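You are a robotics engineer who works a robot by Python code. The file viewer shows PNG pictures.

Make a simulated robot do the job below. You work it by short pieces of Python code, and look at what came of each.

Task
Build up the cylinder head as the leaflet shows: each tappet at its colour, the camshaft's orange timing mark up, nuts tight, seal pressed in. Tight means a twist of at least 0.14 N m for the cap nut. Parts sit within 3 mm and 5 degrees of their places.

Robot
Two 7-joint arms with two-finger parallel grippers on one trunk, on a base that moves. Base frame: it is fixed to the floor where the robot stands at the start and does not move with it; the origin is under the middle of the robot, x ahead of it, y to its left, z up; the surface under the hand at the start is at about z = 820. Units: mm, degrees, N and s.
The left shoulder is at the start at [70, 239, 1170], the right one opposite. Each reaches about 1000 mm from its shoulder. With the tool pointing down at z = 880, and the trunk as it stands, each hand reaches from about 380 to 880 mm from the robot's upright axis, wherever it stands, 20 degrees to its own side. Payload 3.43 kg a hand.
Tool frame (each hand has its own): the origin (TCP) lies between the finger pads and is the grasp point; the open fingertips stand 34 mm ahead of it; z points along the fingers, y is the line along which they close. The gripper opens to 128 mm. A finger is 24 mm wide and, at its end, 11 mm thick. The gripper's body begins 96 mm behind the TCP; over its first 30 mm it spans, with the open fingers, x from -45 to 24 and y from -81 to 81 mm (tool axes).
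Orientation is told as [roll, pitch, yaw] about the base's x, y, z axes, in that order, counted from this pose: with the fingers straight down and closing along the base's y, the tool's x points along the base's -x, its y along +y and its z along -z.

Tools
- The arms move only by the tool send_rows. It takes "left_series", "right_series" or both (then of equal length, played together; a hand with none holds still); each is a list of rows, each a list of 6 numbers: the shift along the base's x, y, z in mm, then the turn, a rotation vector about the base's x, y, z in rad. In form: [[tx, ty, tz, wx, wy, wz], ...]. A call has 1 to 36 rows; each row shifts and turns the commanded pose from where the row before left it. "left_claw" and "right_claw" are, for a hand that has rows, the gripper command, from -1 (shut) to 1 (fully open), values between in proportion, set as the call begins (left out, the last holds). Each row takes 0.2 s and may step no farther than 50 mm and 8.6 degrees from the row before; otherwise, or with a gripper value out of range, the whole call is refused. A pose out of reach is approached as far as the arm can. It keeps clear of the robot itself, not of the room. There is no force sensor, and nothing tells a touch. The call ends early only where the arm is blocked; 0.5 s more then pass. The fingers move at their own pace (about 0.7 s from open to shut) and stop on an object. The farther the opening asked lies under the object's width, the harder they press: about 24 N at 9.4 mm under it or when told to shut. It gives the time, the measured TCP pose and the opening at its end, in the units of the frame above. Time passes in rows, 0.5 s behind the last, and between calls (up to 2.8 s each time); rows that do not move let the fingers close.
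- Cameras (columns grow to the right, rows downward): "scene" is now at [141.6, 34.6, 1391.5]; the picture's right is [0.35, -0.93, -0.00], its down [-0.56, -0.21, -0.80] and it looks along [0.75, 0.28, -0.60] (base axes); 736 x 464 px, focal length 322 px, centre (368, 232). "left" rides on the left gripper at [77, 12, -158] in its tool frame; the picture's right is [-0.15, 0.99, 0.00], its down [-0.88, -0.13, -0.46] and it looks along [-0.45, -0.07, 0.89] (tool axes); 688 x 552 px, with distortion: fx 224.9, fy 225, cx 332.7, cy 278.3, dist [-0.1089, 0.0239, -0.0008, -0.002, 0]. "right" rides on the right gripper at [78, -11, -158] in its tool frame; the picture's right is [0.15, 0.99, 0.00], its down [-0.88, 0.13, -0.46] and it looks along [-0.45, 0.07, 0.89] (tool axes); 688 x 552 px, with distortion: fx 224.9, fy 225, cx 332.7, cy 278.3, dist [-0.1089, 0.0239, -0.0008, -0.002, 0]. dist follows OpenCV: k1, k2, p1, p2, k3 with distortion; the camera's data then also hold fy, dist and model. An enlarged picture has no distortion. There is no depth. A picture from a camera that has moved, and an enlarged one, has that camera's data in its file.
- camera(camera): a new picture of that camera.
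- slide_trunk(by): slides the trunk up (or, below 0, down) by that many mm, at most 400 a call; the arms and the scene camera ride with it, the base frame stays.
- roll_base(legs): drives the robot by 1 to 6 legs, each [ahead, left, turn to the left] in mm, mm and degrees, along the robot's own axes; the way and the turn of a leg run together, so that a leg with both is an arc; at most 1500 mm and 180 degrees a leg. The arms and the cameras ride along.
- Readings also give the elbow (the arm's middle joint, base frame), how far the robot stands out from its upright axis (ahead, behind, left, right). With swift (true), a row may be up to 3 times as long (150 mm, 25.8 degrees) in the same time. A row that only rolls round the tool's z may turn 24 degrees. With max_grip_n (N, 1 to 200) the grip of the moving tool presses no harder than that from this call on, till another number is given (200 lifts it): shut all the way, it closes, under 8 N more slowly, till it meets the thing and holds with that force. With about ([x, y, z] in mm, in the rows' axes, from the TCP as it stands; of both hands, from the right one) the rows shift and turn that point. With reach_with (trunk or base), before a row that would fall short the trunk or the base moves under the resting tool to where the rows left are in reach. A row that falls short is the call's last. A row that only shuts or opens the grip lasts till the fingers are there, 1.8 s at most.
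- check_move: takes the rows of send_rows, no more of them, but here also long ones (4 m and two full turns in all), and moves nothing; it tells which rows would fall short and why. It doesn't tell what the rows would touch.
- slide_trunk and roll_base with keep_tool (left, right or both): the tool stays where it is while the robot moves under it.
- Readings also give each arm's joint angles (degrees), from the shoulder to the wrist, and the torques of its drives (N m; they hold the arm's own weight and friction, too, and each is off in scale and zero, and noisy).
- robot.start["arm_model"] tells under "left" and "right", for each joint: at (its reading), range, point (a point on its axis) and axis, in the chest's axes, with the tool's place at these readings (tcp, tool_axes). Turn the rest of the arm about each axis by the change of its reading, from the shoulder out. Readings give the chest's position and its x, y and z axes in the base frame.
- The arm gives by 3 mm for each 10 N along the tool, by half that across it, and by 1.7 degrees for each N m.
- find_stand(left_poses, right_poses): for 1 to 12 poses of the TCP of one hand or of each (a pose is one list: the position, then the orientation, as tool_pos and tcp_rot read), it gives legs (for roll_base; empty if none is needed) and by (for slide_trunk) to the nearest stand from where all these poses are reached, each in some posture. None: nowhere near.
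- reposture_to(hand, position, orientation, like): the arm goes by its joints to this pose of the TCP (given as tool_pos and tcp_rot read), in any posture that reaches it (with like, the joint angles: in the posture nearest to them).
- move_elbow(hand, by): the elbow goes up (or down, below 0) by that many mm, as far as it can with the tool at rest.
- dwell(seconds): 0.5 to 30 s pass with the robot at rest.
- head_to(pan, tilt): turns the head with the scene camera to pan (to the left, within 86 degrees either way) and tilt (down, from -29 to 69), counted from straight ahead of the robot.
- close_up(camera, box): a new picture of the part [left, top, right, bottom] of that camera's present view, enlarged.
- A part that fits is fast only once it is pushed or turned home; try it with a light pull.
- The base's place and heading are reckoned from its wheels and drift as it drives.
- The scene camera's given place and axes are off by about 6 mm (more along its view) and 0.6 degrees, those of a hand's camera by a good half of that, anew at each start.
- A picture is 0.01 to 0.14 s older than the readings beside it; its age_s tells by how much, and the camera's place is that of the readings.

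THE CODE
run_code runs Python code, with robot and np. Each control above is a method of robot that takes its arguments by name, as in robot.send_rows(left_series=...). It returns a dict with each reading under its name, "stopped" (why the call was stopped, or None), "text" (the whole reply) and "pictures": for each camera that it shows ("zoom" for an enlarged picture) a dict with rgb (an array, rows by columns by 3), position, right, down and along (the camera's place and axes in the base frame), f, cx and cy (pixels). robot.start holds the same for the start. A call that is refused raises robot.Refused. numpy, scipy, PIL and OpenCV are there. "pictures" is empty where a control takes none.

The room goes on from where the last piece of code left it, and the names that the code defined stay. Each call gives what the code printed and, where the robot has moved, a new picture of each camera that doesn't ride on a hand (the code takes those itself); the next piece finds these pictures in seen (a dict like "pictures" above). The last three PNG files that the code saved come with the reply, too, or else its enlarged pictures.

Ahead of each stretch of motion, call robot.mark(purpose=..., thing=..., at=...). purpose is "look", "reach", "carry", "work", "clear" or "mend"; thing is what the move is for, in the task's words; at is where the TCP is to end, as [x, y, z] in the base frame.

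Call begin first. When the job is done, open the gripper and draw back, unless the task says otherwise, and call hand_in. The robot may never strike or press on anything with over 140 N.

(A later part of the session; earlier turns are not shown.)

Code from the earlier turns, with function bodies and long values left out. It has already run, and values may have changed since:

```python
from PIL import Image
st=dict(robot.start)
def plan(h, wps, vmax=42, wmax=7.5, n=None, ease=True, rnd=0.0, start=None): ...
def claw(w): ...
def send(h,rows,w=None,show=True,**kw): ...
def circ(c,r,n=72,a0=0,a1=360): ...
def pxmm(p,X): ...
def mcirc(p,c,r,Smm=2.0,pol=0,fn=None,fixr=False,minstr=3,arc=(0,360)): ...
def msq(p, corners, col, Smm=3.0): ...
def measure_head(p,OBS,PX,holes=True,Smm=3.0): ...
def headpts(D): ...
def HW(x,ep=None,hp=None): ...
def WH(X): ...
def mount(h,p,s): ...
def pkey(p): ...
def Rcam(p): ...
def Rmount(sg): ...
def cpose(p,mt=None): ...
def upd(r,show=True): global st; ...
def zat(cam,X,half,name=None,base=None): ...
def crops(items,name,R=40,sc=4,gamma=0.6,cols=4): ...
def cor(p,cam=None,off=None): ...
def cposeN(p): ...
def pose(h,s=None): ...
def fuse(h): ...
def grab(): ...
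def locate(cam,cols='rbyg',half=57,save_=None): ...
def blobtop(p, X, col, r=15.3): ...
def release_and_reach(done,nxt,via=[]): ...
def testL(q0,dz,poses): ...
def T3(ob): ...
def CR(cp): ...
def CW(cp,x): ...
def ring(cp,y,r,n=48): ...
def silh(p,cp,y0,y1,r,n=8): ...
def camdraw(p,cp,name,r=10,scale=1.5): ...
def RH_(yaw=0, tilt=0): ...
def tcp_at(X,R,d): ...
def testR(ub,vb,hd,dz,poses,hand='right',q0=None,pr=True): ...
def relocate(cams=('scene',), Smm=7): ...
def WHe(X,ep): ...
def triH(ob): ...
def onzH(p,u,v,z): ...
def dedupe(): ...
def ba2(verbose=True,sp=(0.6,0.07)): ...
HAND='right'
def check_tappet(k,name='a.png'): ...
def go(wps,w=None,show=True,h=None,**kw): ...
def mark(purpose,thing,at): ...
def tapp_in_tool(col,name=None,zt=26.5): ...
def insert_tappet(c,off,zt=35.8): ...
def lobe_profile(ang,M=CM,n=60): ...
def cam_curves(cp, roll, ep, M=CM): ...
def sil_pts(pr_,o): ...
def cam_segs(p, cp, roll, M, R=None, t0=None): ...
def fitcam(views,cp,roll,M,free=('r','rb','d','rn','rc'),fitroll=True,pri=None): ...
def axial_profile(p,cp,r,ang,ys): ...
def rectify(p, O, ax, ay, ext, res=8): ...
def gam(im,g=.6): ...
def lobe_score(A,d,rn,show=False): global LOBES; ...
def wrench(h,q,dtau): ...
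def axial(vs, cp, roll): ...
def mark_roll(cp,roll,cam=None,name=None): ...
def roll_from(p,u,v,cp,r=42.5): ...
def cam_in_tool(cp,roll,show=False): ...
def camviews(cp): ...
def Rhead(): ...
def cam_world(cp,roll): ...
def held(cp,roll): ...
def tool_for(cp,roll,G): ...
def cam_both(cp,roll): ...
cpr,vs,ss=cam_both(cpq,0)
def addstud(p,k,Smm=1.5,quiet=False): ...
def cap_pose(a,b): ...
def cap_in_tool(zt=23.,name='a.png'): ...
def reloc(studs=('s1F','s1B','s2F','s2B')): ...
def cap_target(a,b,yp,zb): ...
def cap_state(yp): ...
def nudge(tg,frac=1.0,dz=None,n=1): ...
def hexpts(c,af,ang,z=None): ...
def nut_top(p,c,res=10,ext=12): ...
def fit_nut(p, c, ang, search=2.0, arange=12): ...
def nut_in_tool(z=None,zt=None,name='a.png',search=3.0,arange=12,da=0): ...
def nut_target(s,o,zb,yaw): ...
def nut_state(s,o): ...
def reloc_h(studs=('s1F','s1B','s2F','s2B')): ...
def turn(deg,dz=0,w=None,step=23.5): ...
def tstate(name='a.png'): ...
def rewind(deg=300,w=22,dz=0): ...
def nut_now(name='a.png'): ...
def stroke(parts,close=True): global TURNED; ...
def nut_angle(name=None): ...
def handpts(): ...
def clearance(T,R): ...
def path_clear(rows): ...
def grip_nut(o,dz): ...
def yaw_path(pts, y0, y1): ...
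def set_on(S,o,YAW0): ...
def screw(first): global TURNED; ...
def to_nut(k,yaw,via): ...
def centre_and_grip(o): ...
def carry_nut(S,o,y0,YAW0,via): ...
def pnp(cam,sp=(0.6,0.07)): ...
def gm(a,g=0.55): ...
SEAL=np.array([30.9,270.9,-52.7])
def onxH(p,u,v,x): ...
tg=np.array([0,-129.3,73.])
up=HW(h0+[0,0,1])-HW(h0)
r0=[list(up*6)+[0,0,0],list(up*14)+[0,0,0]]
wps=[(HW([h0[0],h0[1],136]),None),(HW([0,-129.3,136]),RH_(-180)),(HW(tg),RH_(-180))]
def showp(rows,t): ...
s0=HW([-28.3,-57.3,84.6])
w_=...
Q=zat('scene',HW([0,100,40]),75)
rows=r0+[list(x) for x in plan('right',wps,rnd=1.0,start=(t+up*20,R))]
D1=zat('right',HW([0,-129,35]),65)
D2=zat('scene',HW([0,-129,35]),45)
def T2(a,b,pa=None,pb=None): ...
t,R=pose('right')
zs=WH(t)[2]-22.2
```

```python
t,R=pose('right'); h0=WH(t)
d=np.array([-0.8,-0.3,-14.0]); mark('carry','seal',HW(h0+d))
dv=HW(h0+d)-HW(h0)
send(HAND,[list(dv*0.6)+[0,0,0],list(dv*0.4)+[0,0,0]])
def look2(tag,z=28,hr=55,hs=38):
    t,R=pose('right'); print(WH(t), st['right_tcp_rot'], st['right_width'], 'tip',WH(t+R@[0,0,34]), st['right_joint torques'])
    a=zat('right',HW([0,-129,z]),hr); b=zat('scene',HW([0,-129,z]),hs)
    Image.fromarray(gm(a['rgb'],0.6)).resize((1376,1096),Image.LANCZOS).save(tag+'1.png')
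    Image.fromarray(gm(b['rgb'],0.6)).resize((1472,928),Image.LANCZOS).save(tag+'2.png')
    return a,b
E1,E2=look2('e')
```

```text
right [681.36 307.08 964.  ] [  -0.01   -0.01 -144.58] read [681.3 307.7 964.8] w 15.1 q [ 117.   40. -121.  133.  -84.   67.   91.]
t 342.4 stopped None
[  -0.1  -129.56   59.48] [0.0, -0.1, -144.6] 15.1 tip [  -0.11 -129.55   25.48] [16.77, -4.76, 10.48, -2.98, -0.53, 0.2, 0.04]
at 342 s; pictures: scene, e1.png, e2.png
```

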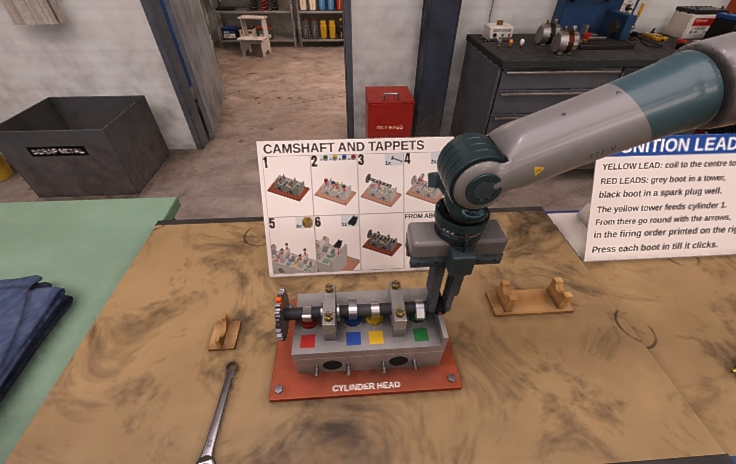

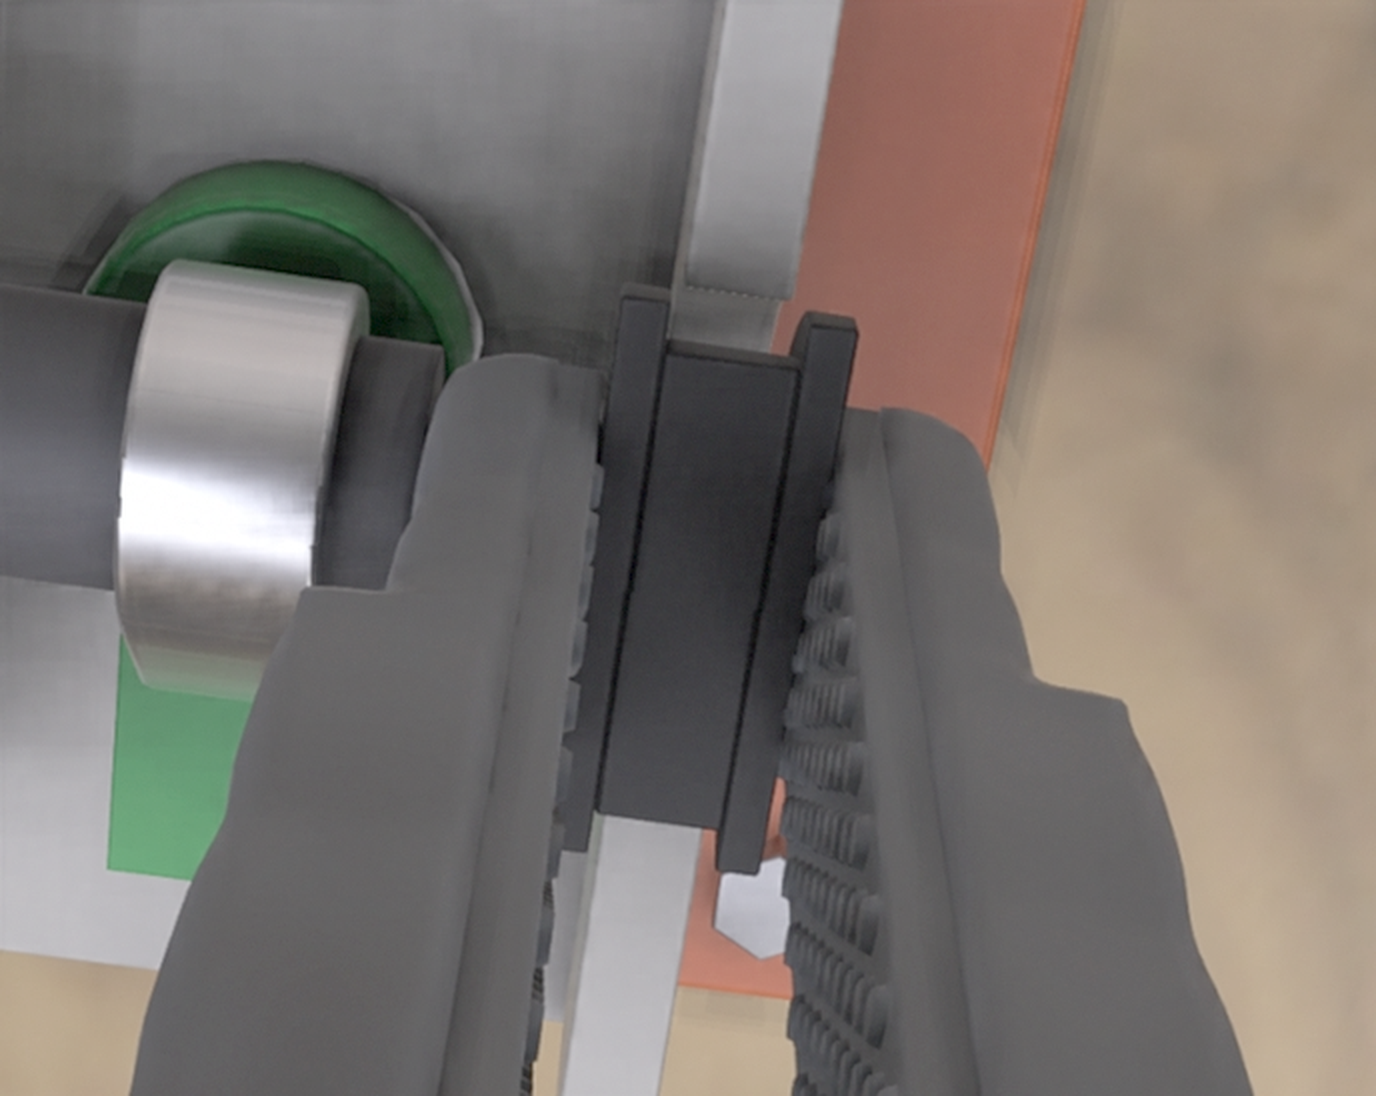

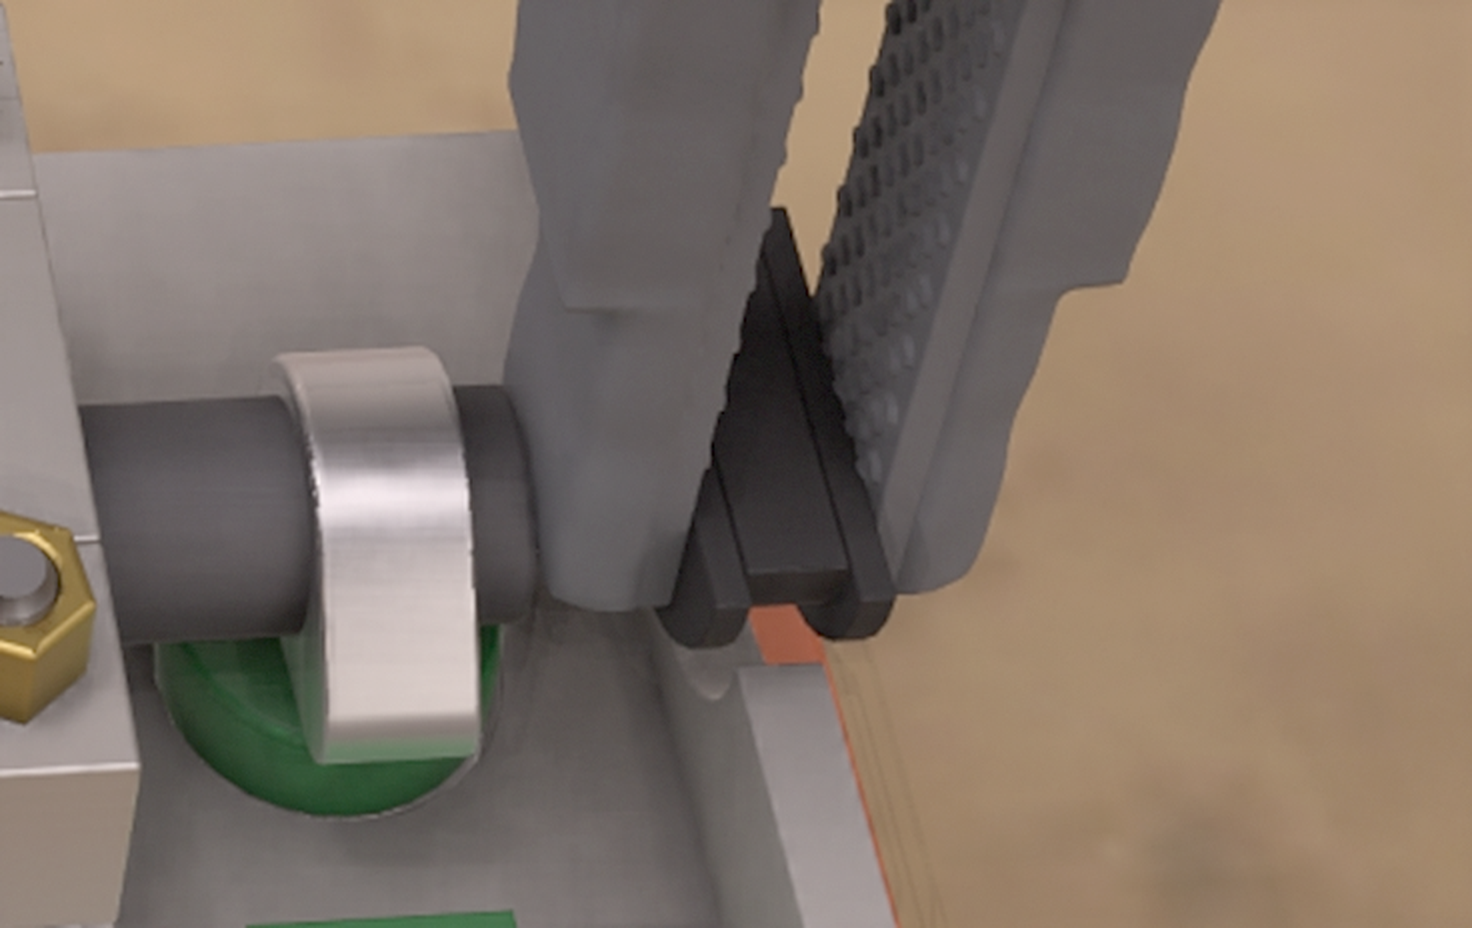

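```python
t,R=pose('right'); zs=WH(t)[2]-22.0; print('zs',zs)
print('core near +y',T2((599,813),(748,573),E1,E2));print('core near -y',T2((720,830),(848,569),E1,E2))
for nm,uv in (('fl far +y in',(667,302)),('fl far -y in',(812,325)),('core far +',(667,352)),('core far -',(799,371)),('core near +',(599,813)),('core near -',(720,830)),('fl near + in',(586,851)),('fl near - in',(716,870))):
    print(nm,onzH(E1,uv[0]/2,uv[1]/2,zs))
for nm,uv in (('notch far in',(686,286)),('notch far out',(792,298)),('top in',(726,0)),('top out',(842,0)),('near in',(604,818)),('near out',(700,829)),('end in',(565,1095)),('end out',(659,1095))):
    print(nm,onzH(E1,uv[0]/2,uv[1]/2,24.8))
for nm,uv in (('notch near in',(739,669)),('notch near out',(824,665))): print('scene',nm,onzH(E2,uv[0]/2,uv[1]/2,24.8))
for nm,uv in (('core near +',(748,573)),('core near -',(848,569)),('fl + in',(750,607)),('fl - in',(859,600))): print('scene',nm,onzH(E2,uv[0]/2,uv[1]/2,zs))
```

```text
zs 37.480657878589795
core near +y (array([ -17.29, -124.92,   37.17]), [0.34, 0.34])
core near -y (array([ -17.38, -133.73,   37.1 ]), [0.39, 0.39])
fl far +y in [  21.28 -124.72   37.48]
fl far -y in [  21.16 -134.42   37.48]
core far + [  17.88 -125.2    37.48]
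core far - [  17.88 -134.09   37.48]
core near + [ -17.23 -125.24   37.48]
core near - [ -17.29 -134.08   37.48]
fl near + in [ -20.47 -124.71   37.48]
fl near - in [ -20.61 -134.28   37.48]
notch far in [  18.63 -126.21   24.8 ]
notch far out [  18.89 -133.73   24.8 ]
top in [  38.67 -126.01   24.8 ]
top out [  39.83 -133.72   24.8 ]
near in [ -24.39 -126.04   24.8 ]
near out [ -24.23 -133.53   24.8 ]
end in [ -50.29 -126.24   24.8 ]
end out [ -49.13 -133.83   24.8 ]
scene notch near in [ -18.82 -125.36   24.8 ]
scene notch near out [ -18.89 -132.89   24.8 ]
scene core near + [ -17.45 -124.49   37.48]
scene core near - [ -17.59 -133.2    37.48]
scene fl + in [ -20.84 -123.88   37.48]
scene fl - in [ -20.73 -133.4    37.48]
at 342 s; pictures: none, as the robot has not moved
```

```python
t,R=pose('right'); h0=WH(t)
def dH(d): return list(HW(np.array(d,float))-HW(np.zeros(3)))+[0,0,0]
mark('carry','seal',HW(h0+[-0.4,-0.4,-12.5]))
send(HAND,[dH([-0.5,-0.5,-2]),dH([0,0,-4]),dH([0,0,-4]),dH([0,0,-2.5])])
F1,F2=look2('f',z=24)
```

```text
right [681.04 305.93 951.49] [  -0.01   -0.05 -144.63] read [681.2 307.1 951.6] w 15.1 q [ 115.   40. -122.  134.  -86.   67.   92.]
t 343.7 stopped None
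[  -1.03 -130.32   46.97] [0.0, -0.1, -144.6] 15.1 tip [  -1.05 -130.31   12.97] [15.89, -3.87, 10.17, -2.29, -0.42, 0.23, 0.17]
at 344 s; pictures: scene, f1.png, f2.png
```

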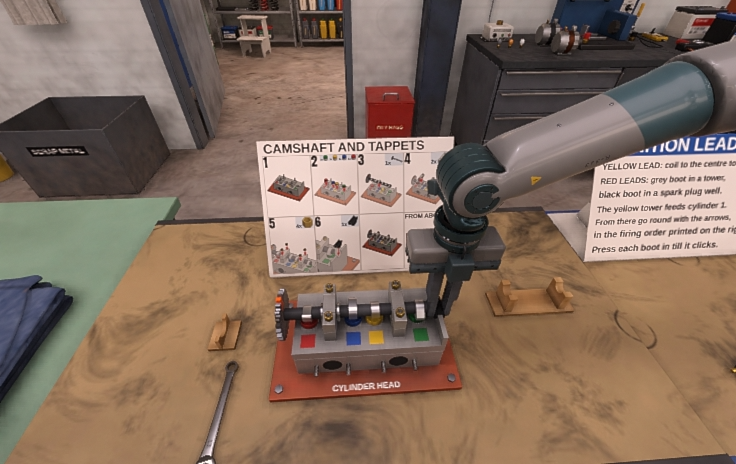

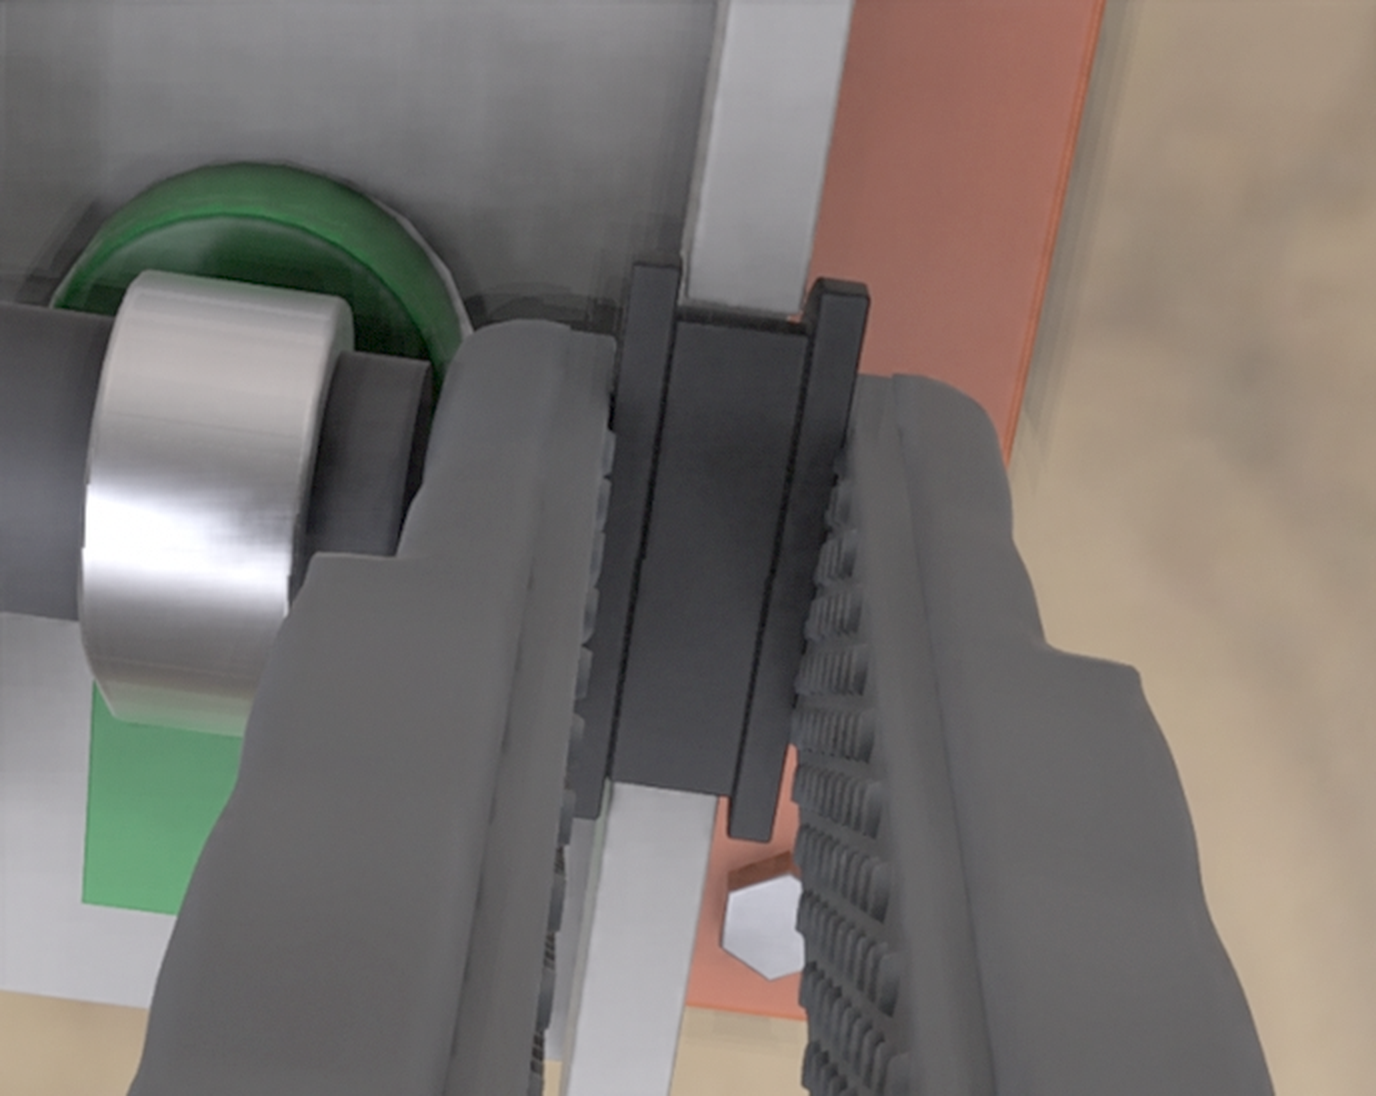

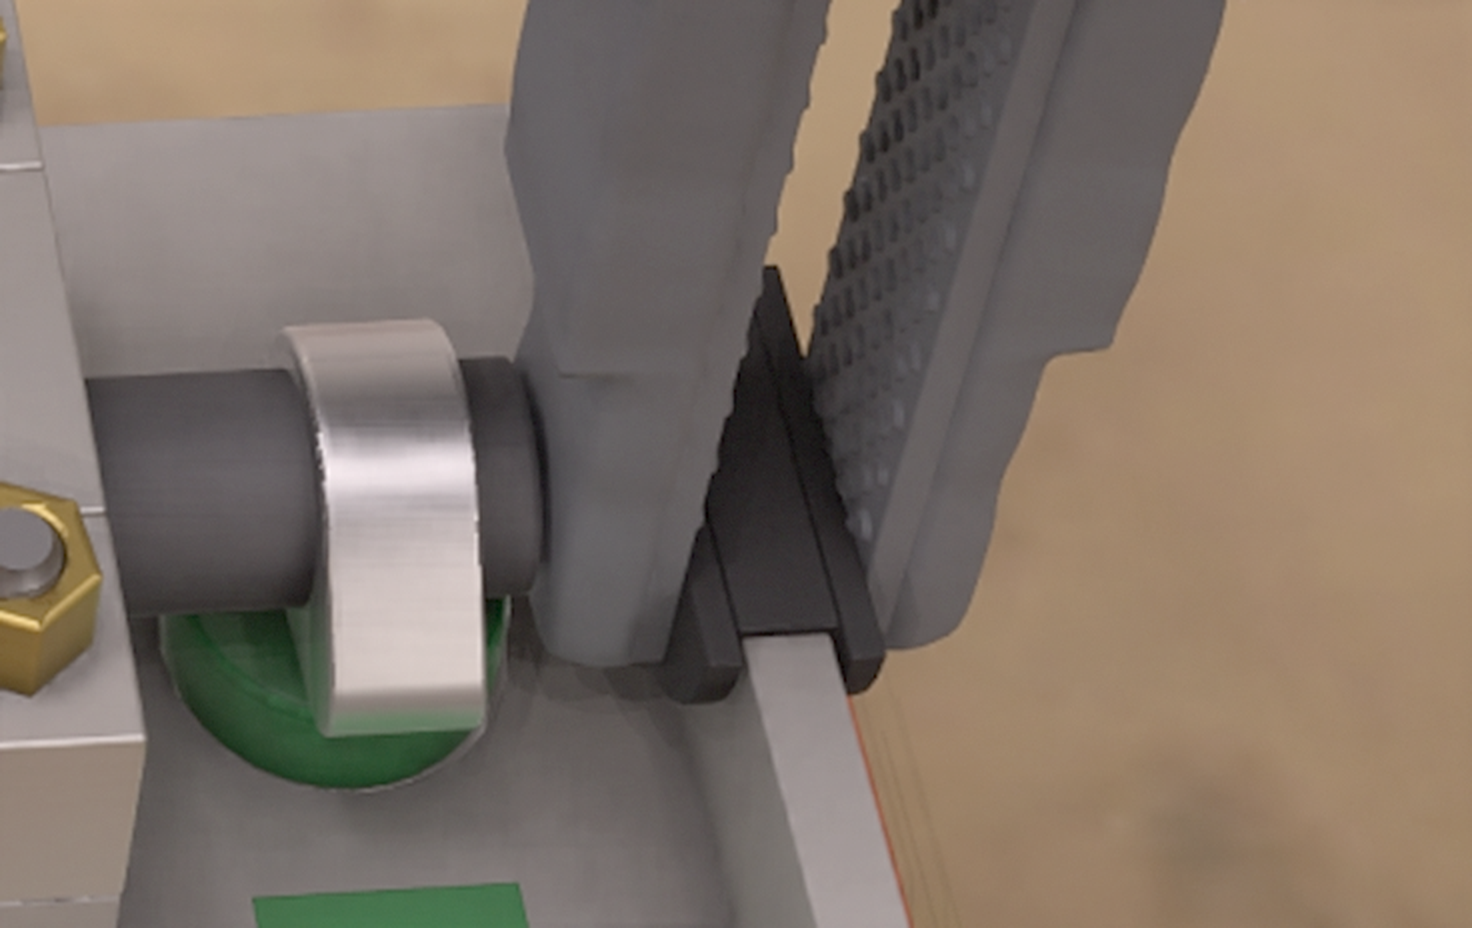

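```python
t,R=pose('right'); h0=WH(t); tq0=np.array(st['right_joint torques'])
mark('work','seal',HW(h0+[0,0,-1]))
send(HAND,[dH([0.3,0,-2.5]),dH([0,0,-2.5]),dH([0,0,-2]),[0]*6])
G1,G2=look2('g',z=24); print(np.array(st['right_joint torques'])-tq0)
```

```text
right [680.74 306.55 950.72] [  -0.05    0.22 -144.58] read [680.6 307.4 950.8] w 15.1 q [ 115.   40. -122.  133.  -86.   66.   92.]
t 344.5 stopped None
[  -0.91 -129.63   46.21] [0.0, 0.2, -144.6] 15.1 tip [  -0.77 -129.6    12.21] [10.78, -2.85, 4.44, -2.31, -0.3, 0.18, 0.18]
[-5.11  1.02 -5.73 -0.02  0.12 -0.05  0.01]
at 345 s; pictures: scene, g1.png, g2.png
```

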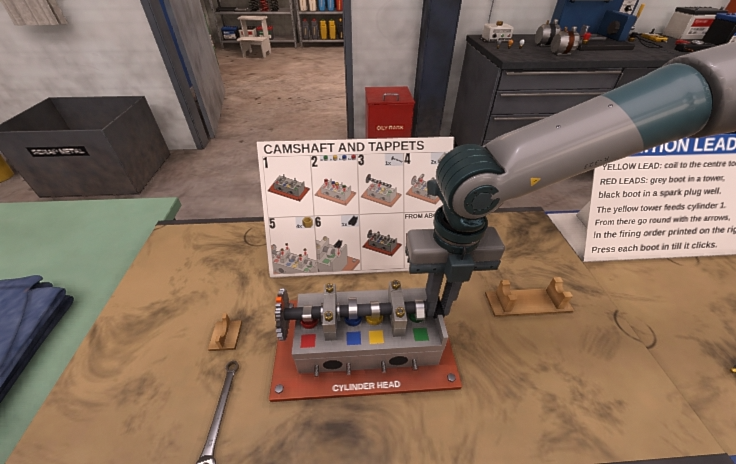

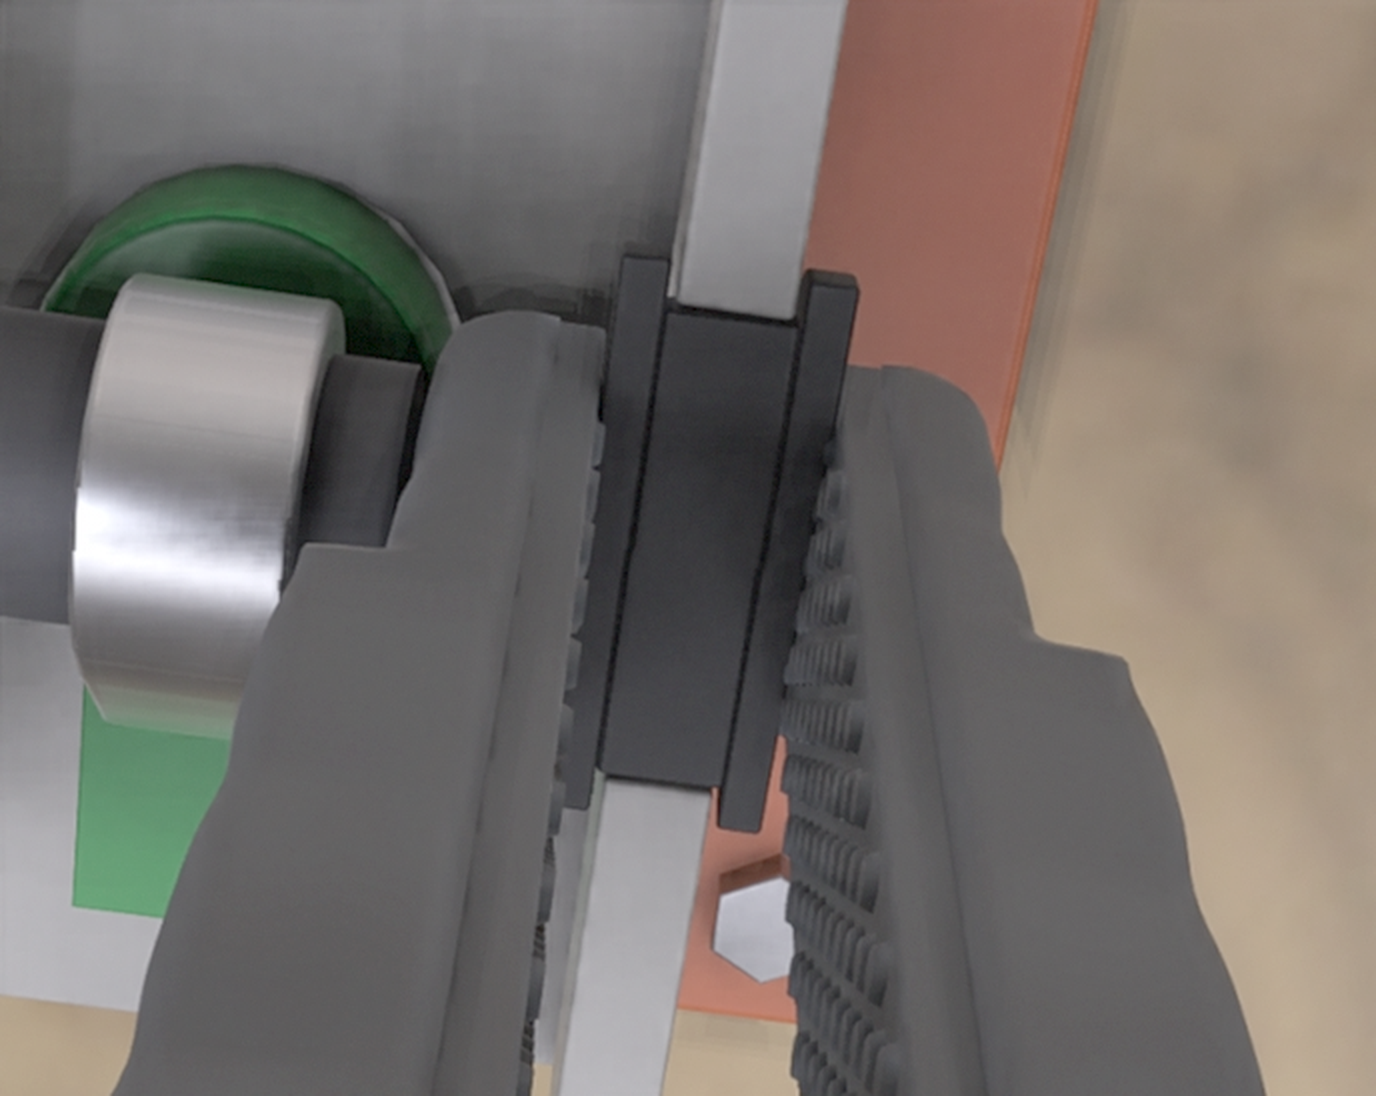

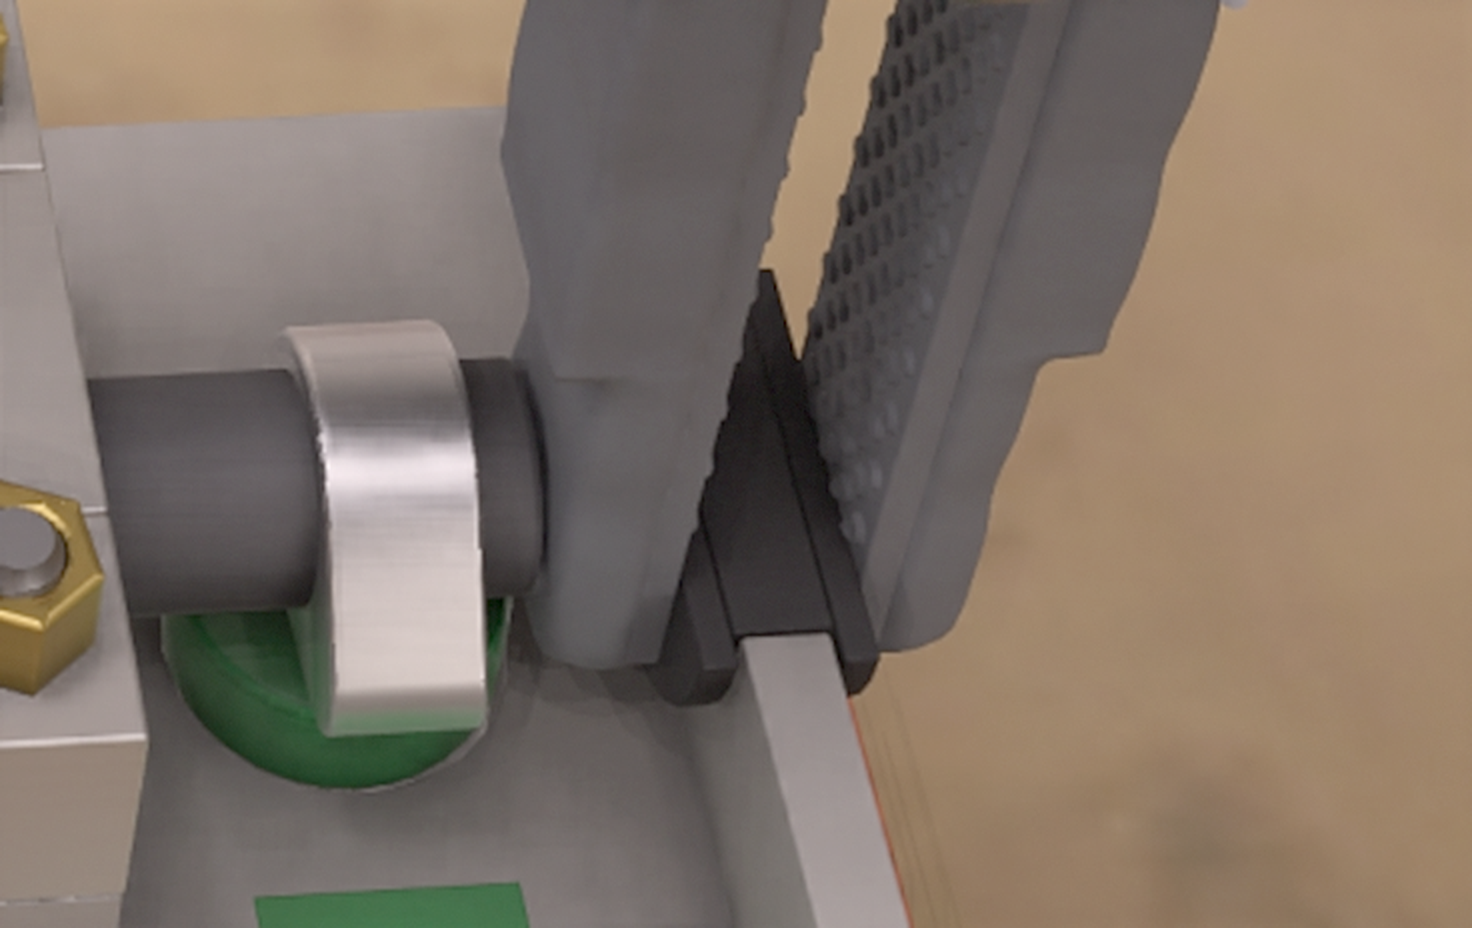

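```python
t,R=pose('right'); h0=WH(t)
mark('work','seal',HW(h0))
send(HAND,[dH([0,0,-3]),[0]*6])
t,R=pose('right'); hp=WH(t); print('pressed',hp,np.array(st['right_joint torques'])-tq0)
# commanded is now 10 mm under the pose read before the press (46.97); go to 2 mm over the seated height
lift=10-(46.97-hp[2])+2.0; print('lift',lift)
mark('work','seal',HW(hp+[0,0,0.5]))
send(HAND,[dH([0,0,lift-3.5]),dH([0,0,2]),dH([0,0,1.5]),[0]*6])
H1,H2=look2('h',z=24); print(np.array(st['right_joint torques'])-tq0)
```

```text
t 345.0 stopped None
pressed [  -0.92 -129.59   46.24] [-8.25  0.06 -8.55 -0.19 -0.09 -0.23 -0.13]
lift 11.27201844120114
t 345.9 stopped None
[  -0.88 -129.57   46.22] [0.1, 0.1, -144.6] 15.1 tip [  -0.8  -129.57   12.22] [17.65, -2.21, 11.79, -3.0, -0.46, 0.27, 0.17]
[ 1.76  1.66  1.62 -0.71 -0.04  0.04  0.  ]
at 346 s; pictures: scene, h1.png, h2.png
```

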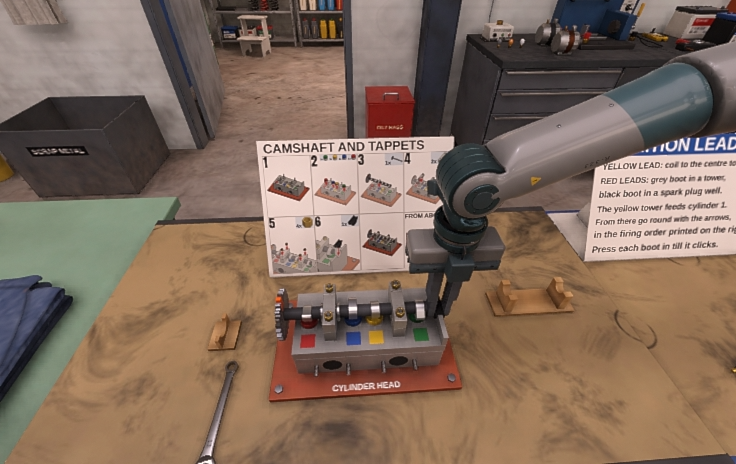

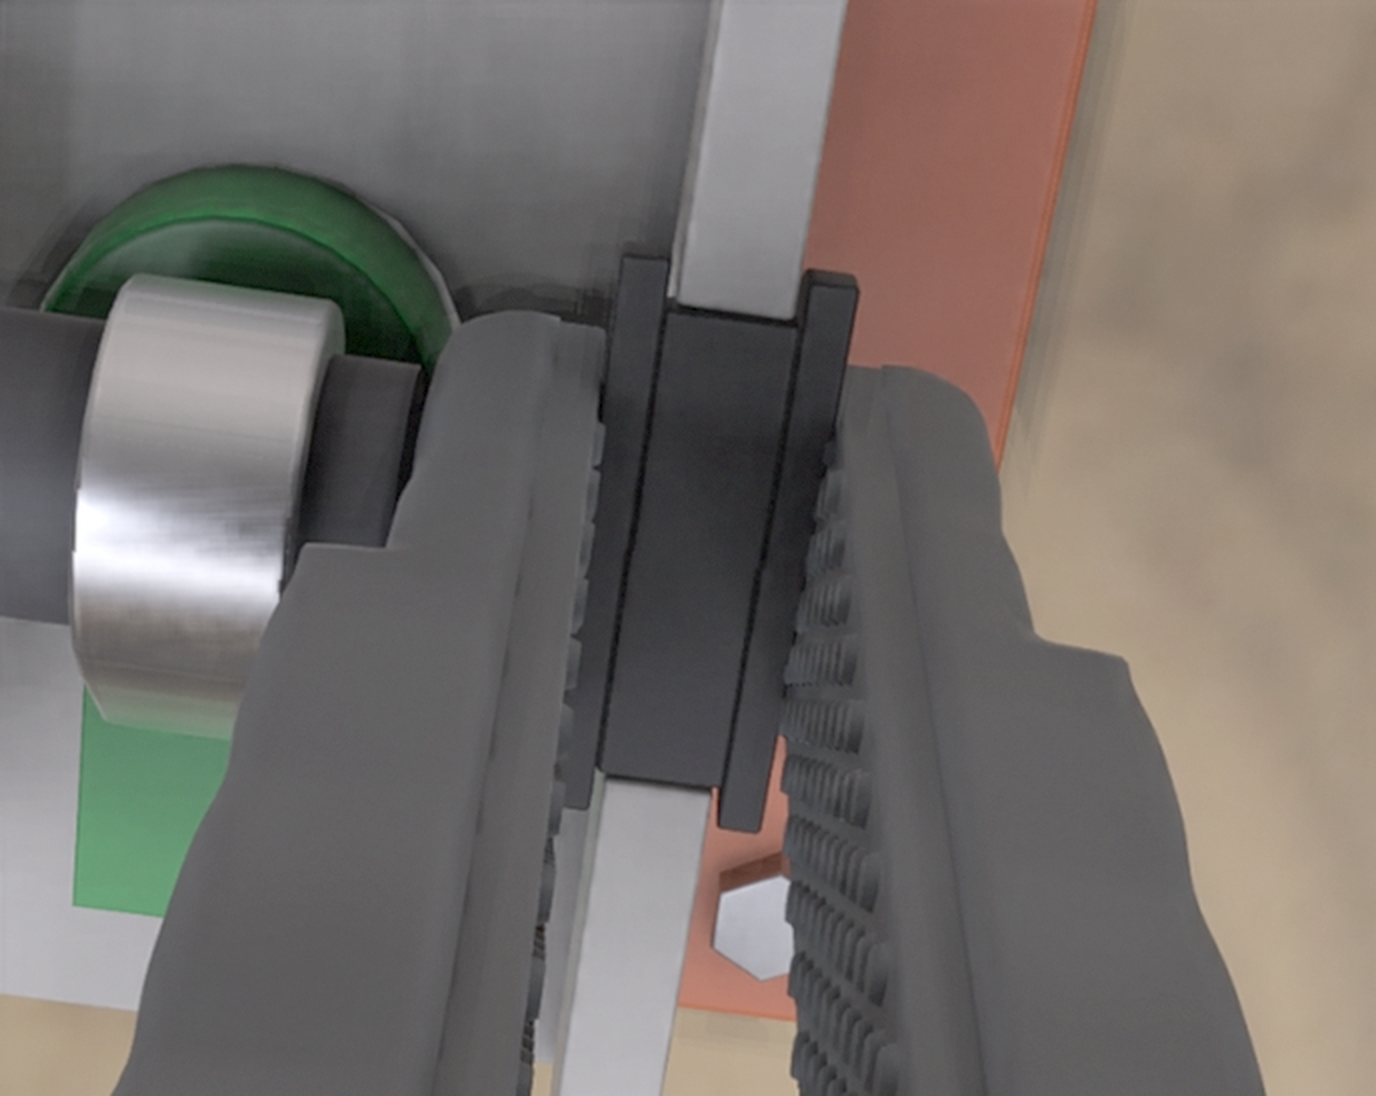

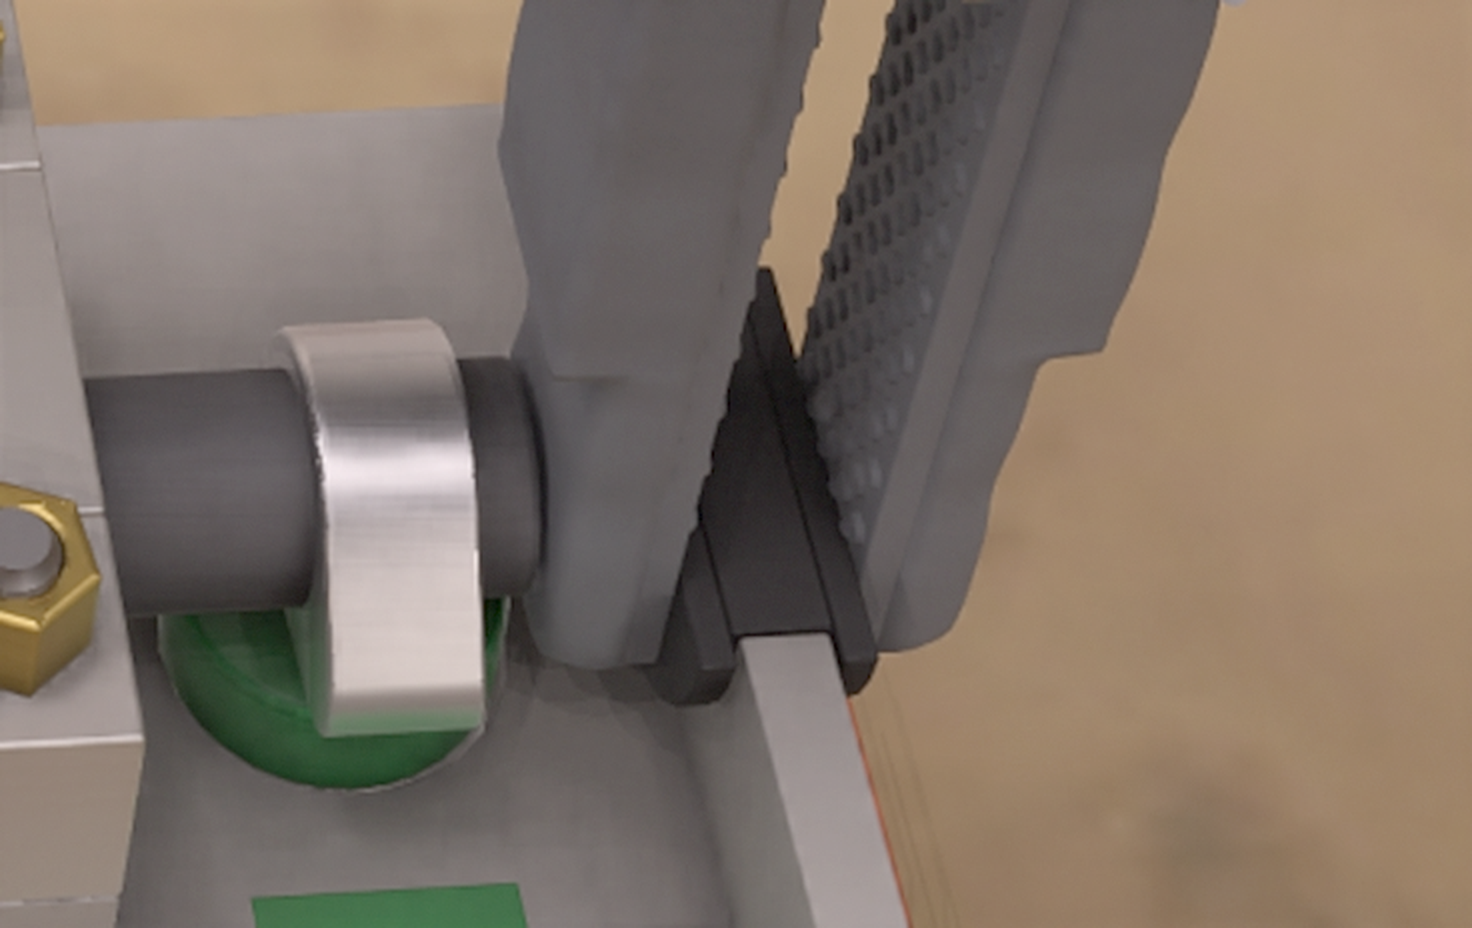

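```python
mark('work','seal',HW(hp+[0,0,0.5]))
send(HAND,[dH([0,0,1.3])])
I1,I2=look2('i',z=24); print(np.array(st['right_joint torques'])-tq0)
```

```text
right [681.13 306.21 954.32] [  -0.12    0.03 -144.63] read [680.6 307.4 954.3] w 15.1 q [ 115.   40. -122.  133.  -86.   66.   92.]
t 346.7 stopped None
[  -0.79 -130.14   49.8 ] [-0.2, 0.1, -144.7] 15.1 tip [  -0.78 -130.07   15.8 ] [17.06, -3.51, 9.05, -2.74, -0.5, 0.3, 0.17]
[ 1.17  0.36 -1.12 -0.45 -0.08  0.07  0.  ]
at 347 s; pictures: scene, i1.png, i2.png
```

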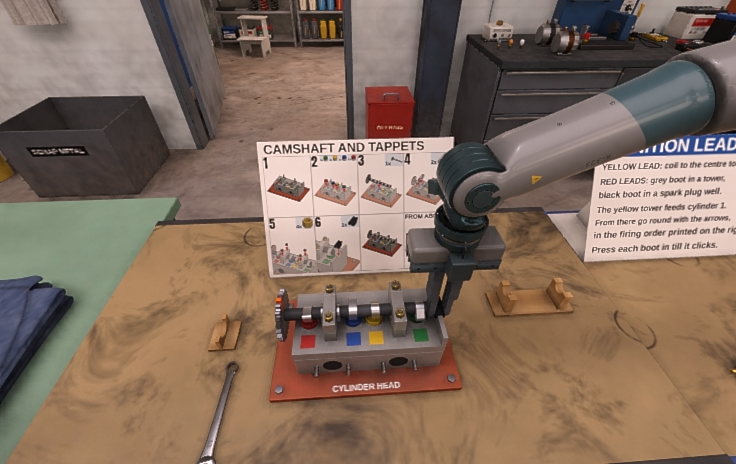

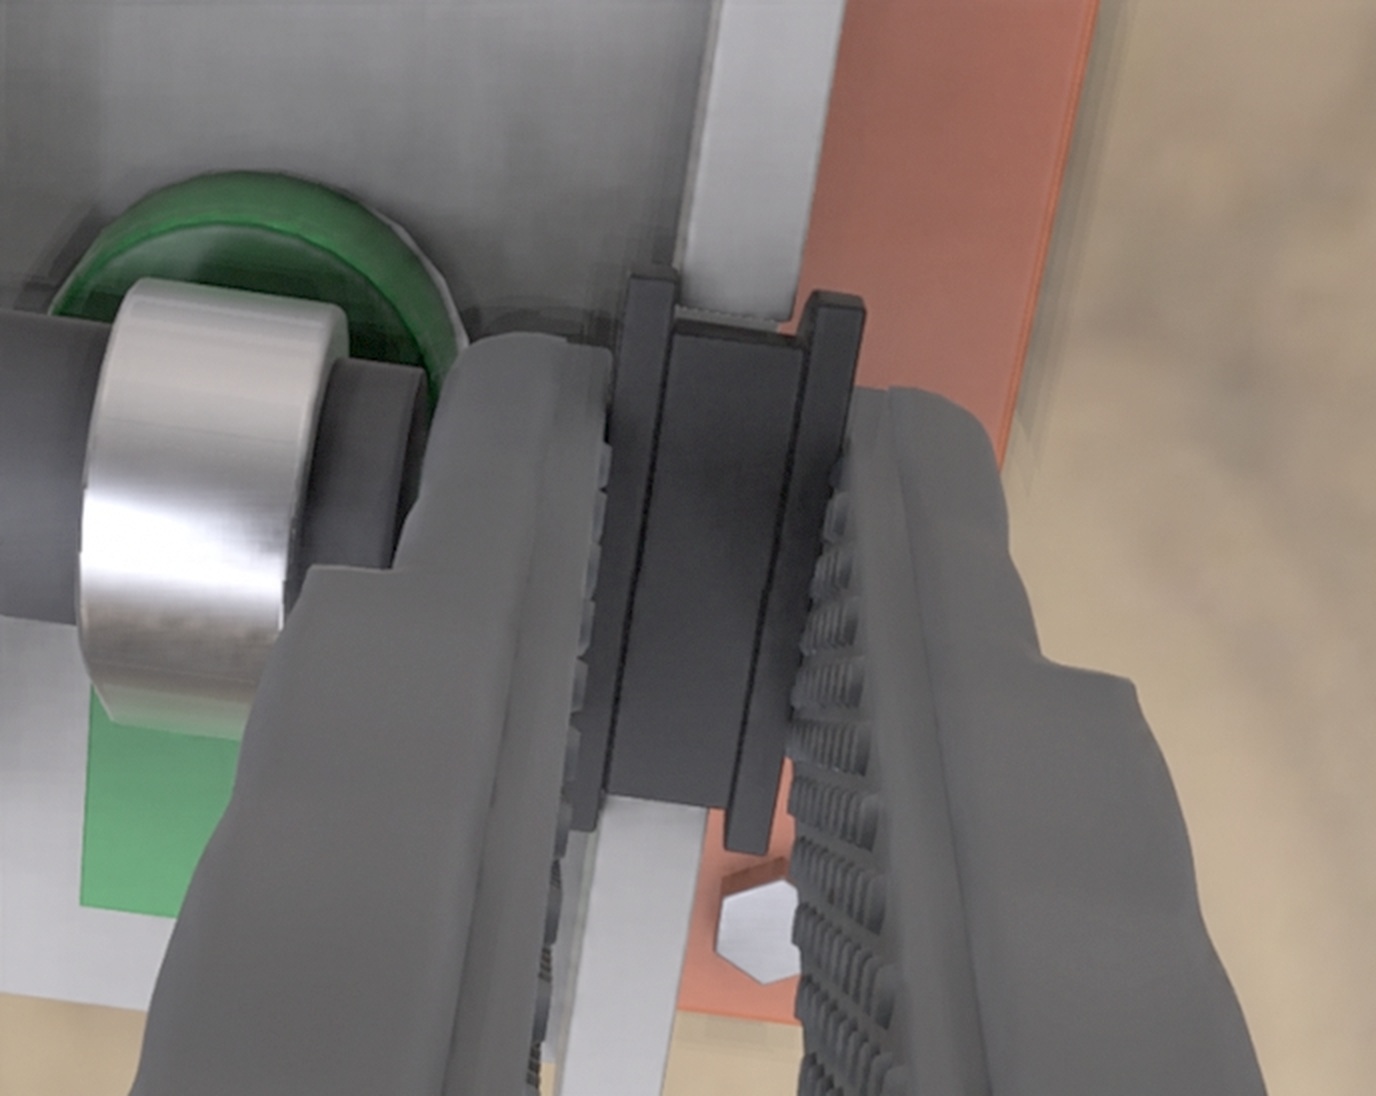

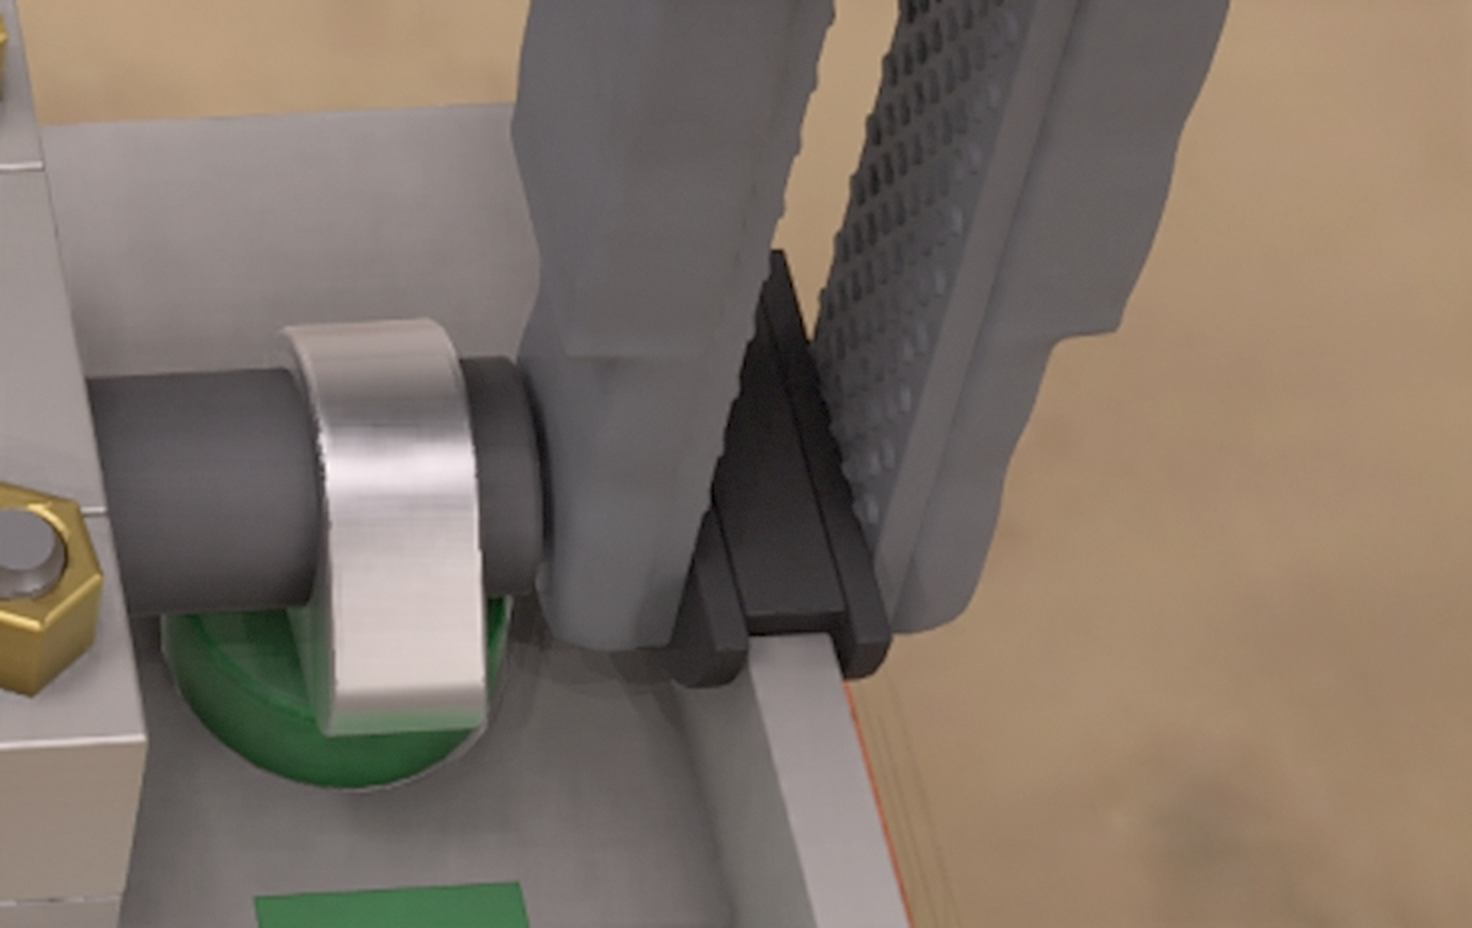

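```python
t,R=pose('right'); h0=WH(t)
mark('mend','seal',HW([-0.9,-129.6,59]))
send(HAND,[dH([0,0.3,8]),dH([0,0.1,12]),[0]*6,dH([0,0,-7]),dH([0,0,-4])])
J1,J2=look2('j',z=28); print(np.array(st['right_joint torques'])-tq0)
```

```text
right [681.02 306.41 963.95] [  -0.04    0.05 -144.63] read [680.5 306.8 963.8] w 15.1 q [ 116.   40. -121.  133.  -84.   67.   92.]
t 348.3 stopped None
[  -0.77 -129.91   59.44] [-0.1, 0.1, -144.7] 15.1 tip [  -0.74 -129.89   25.44] [16.28, -3.11, 9.29, -2.6, -0.7, 0.15, 0.32]
[ 0.39  0.76 -0.88 -0.31 -0.28 -0.08  0.15]
at 348 s; pictures: scene, j1.png, j2.png
```

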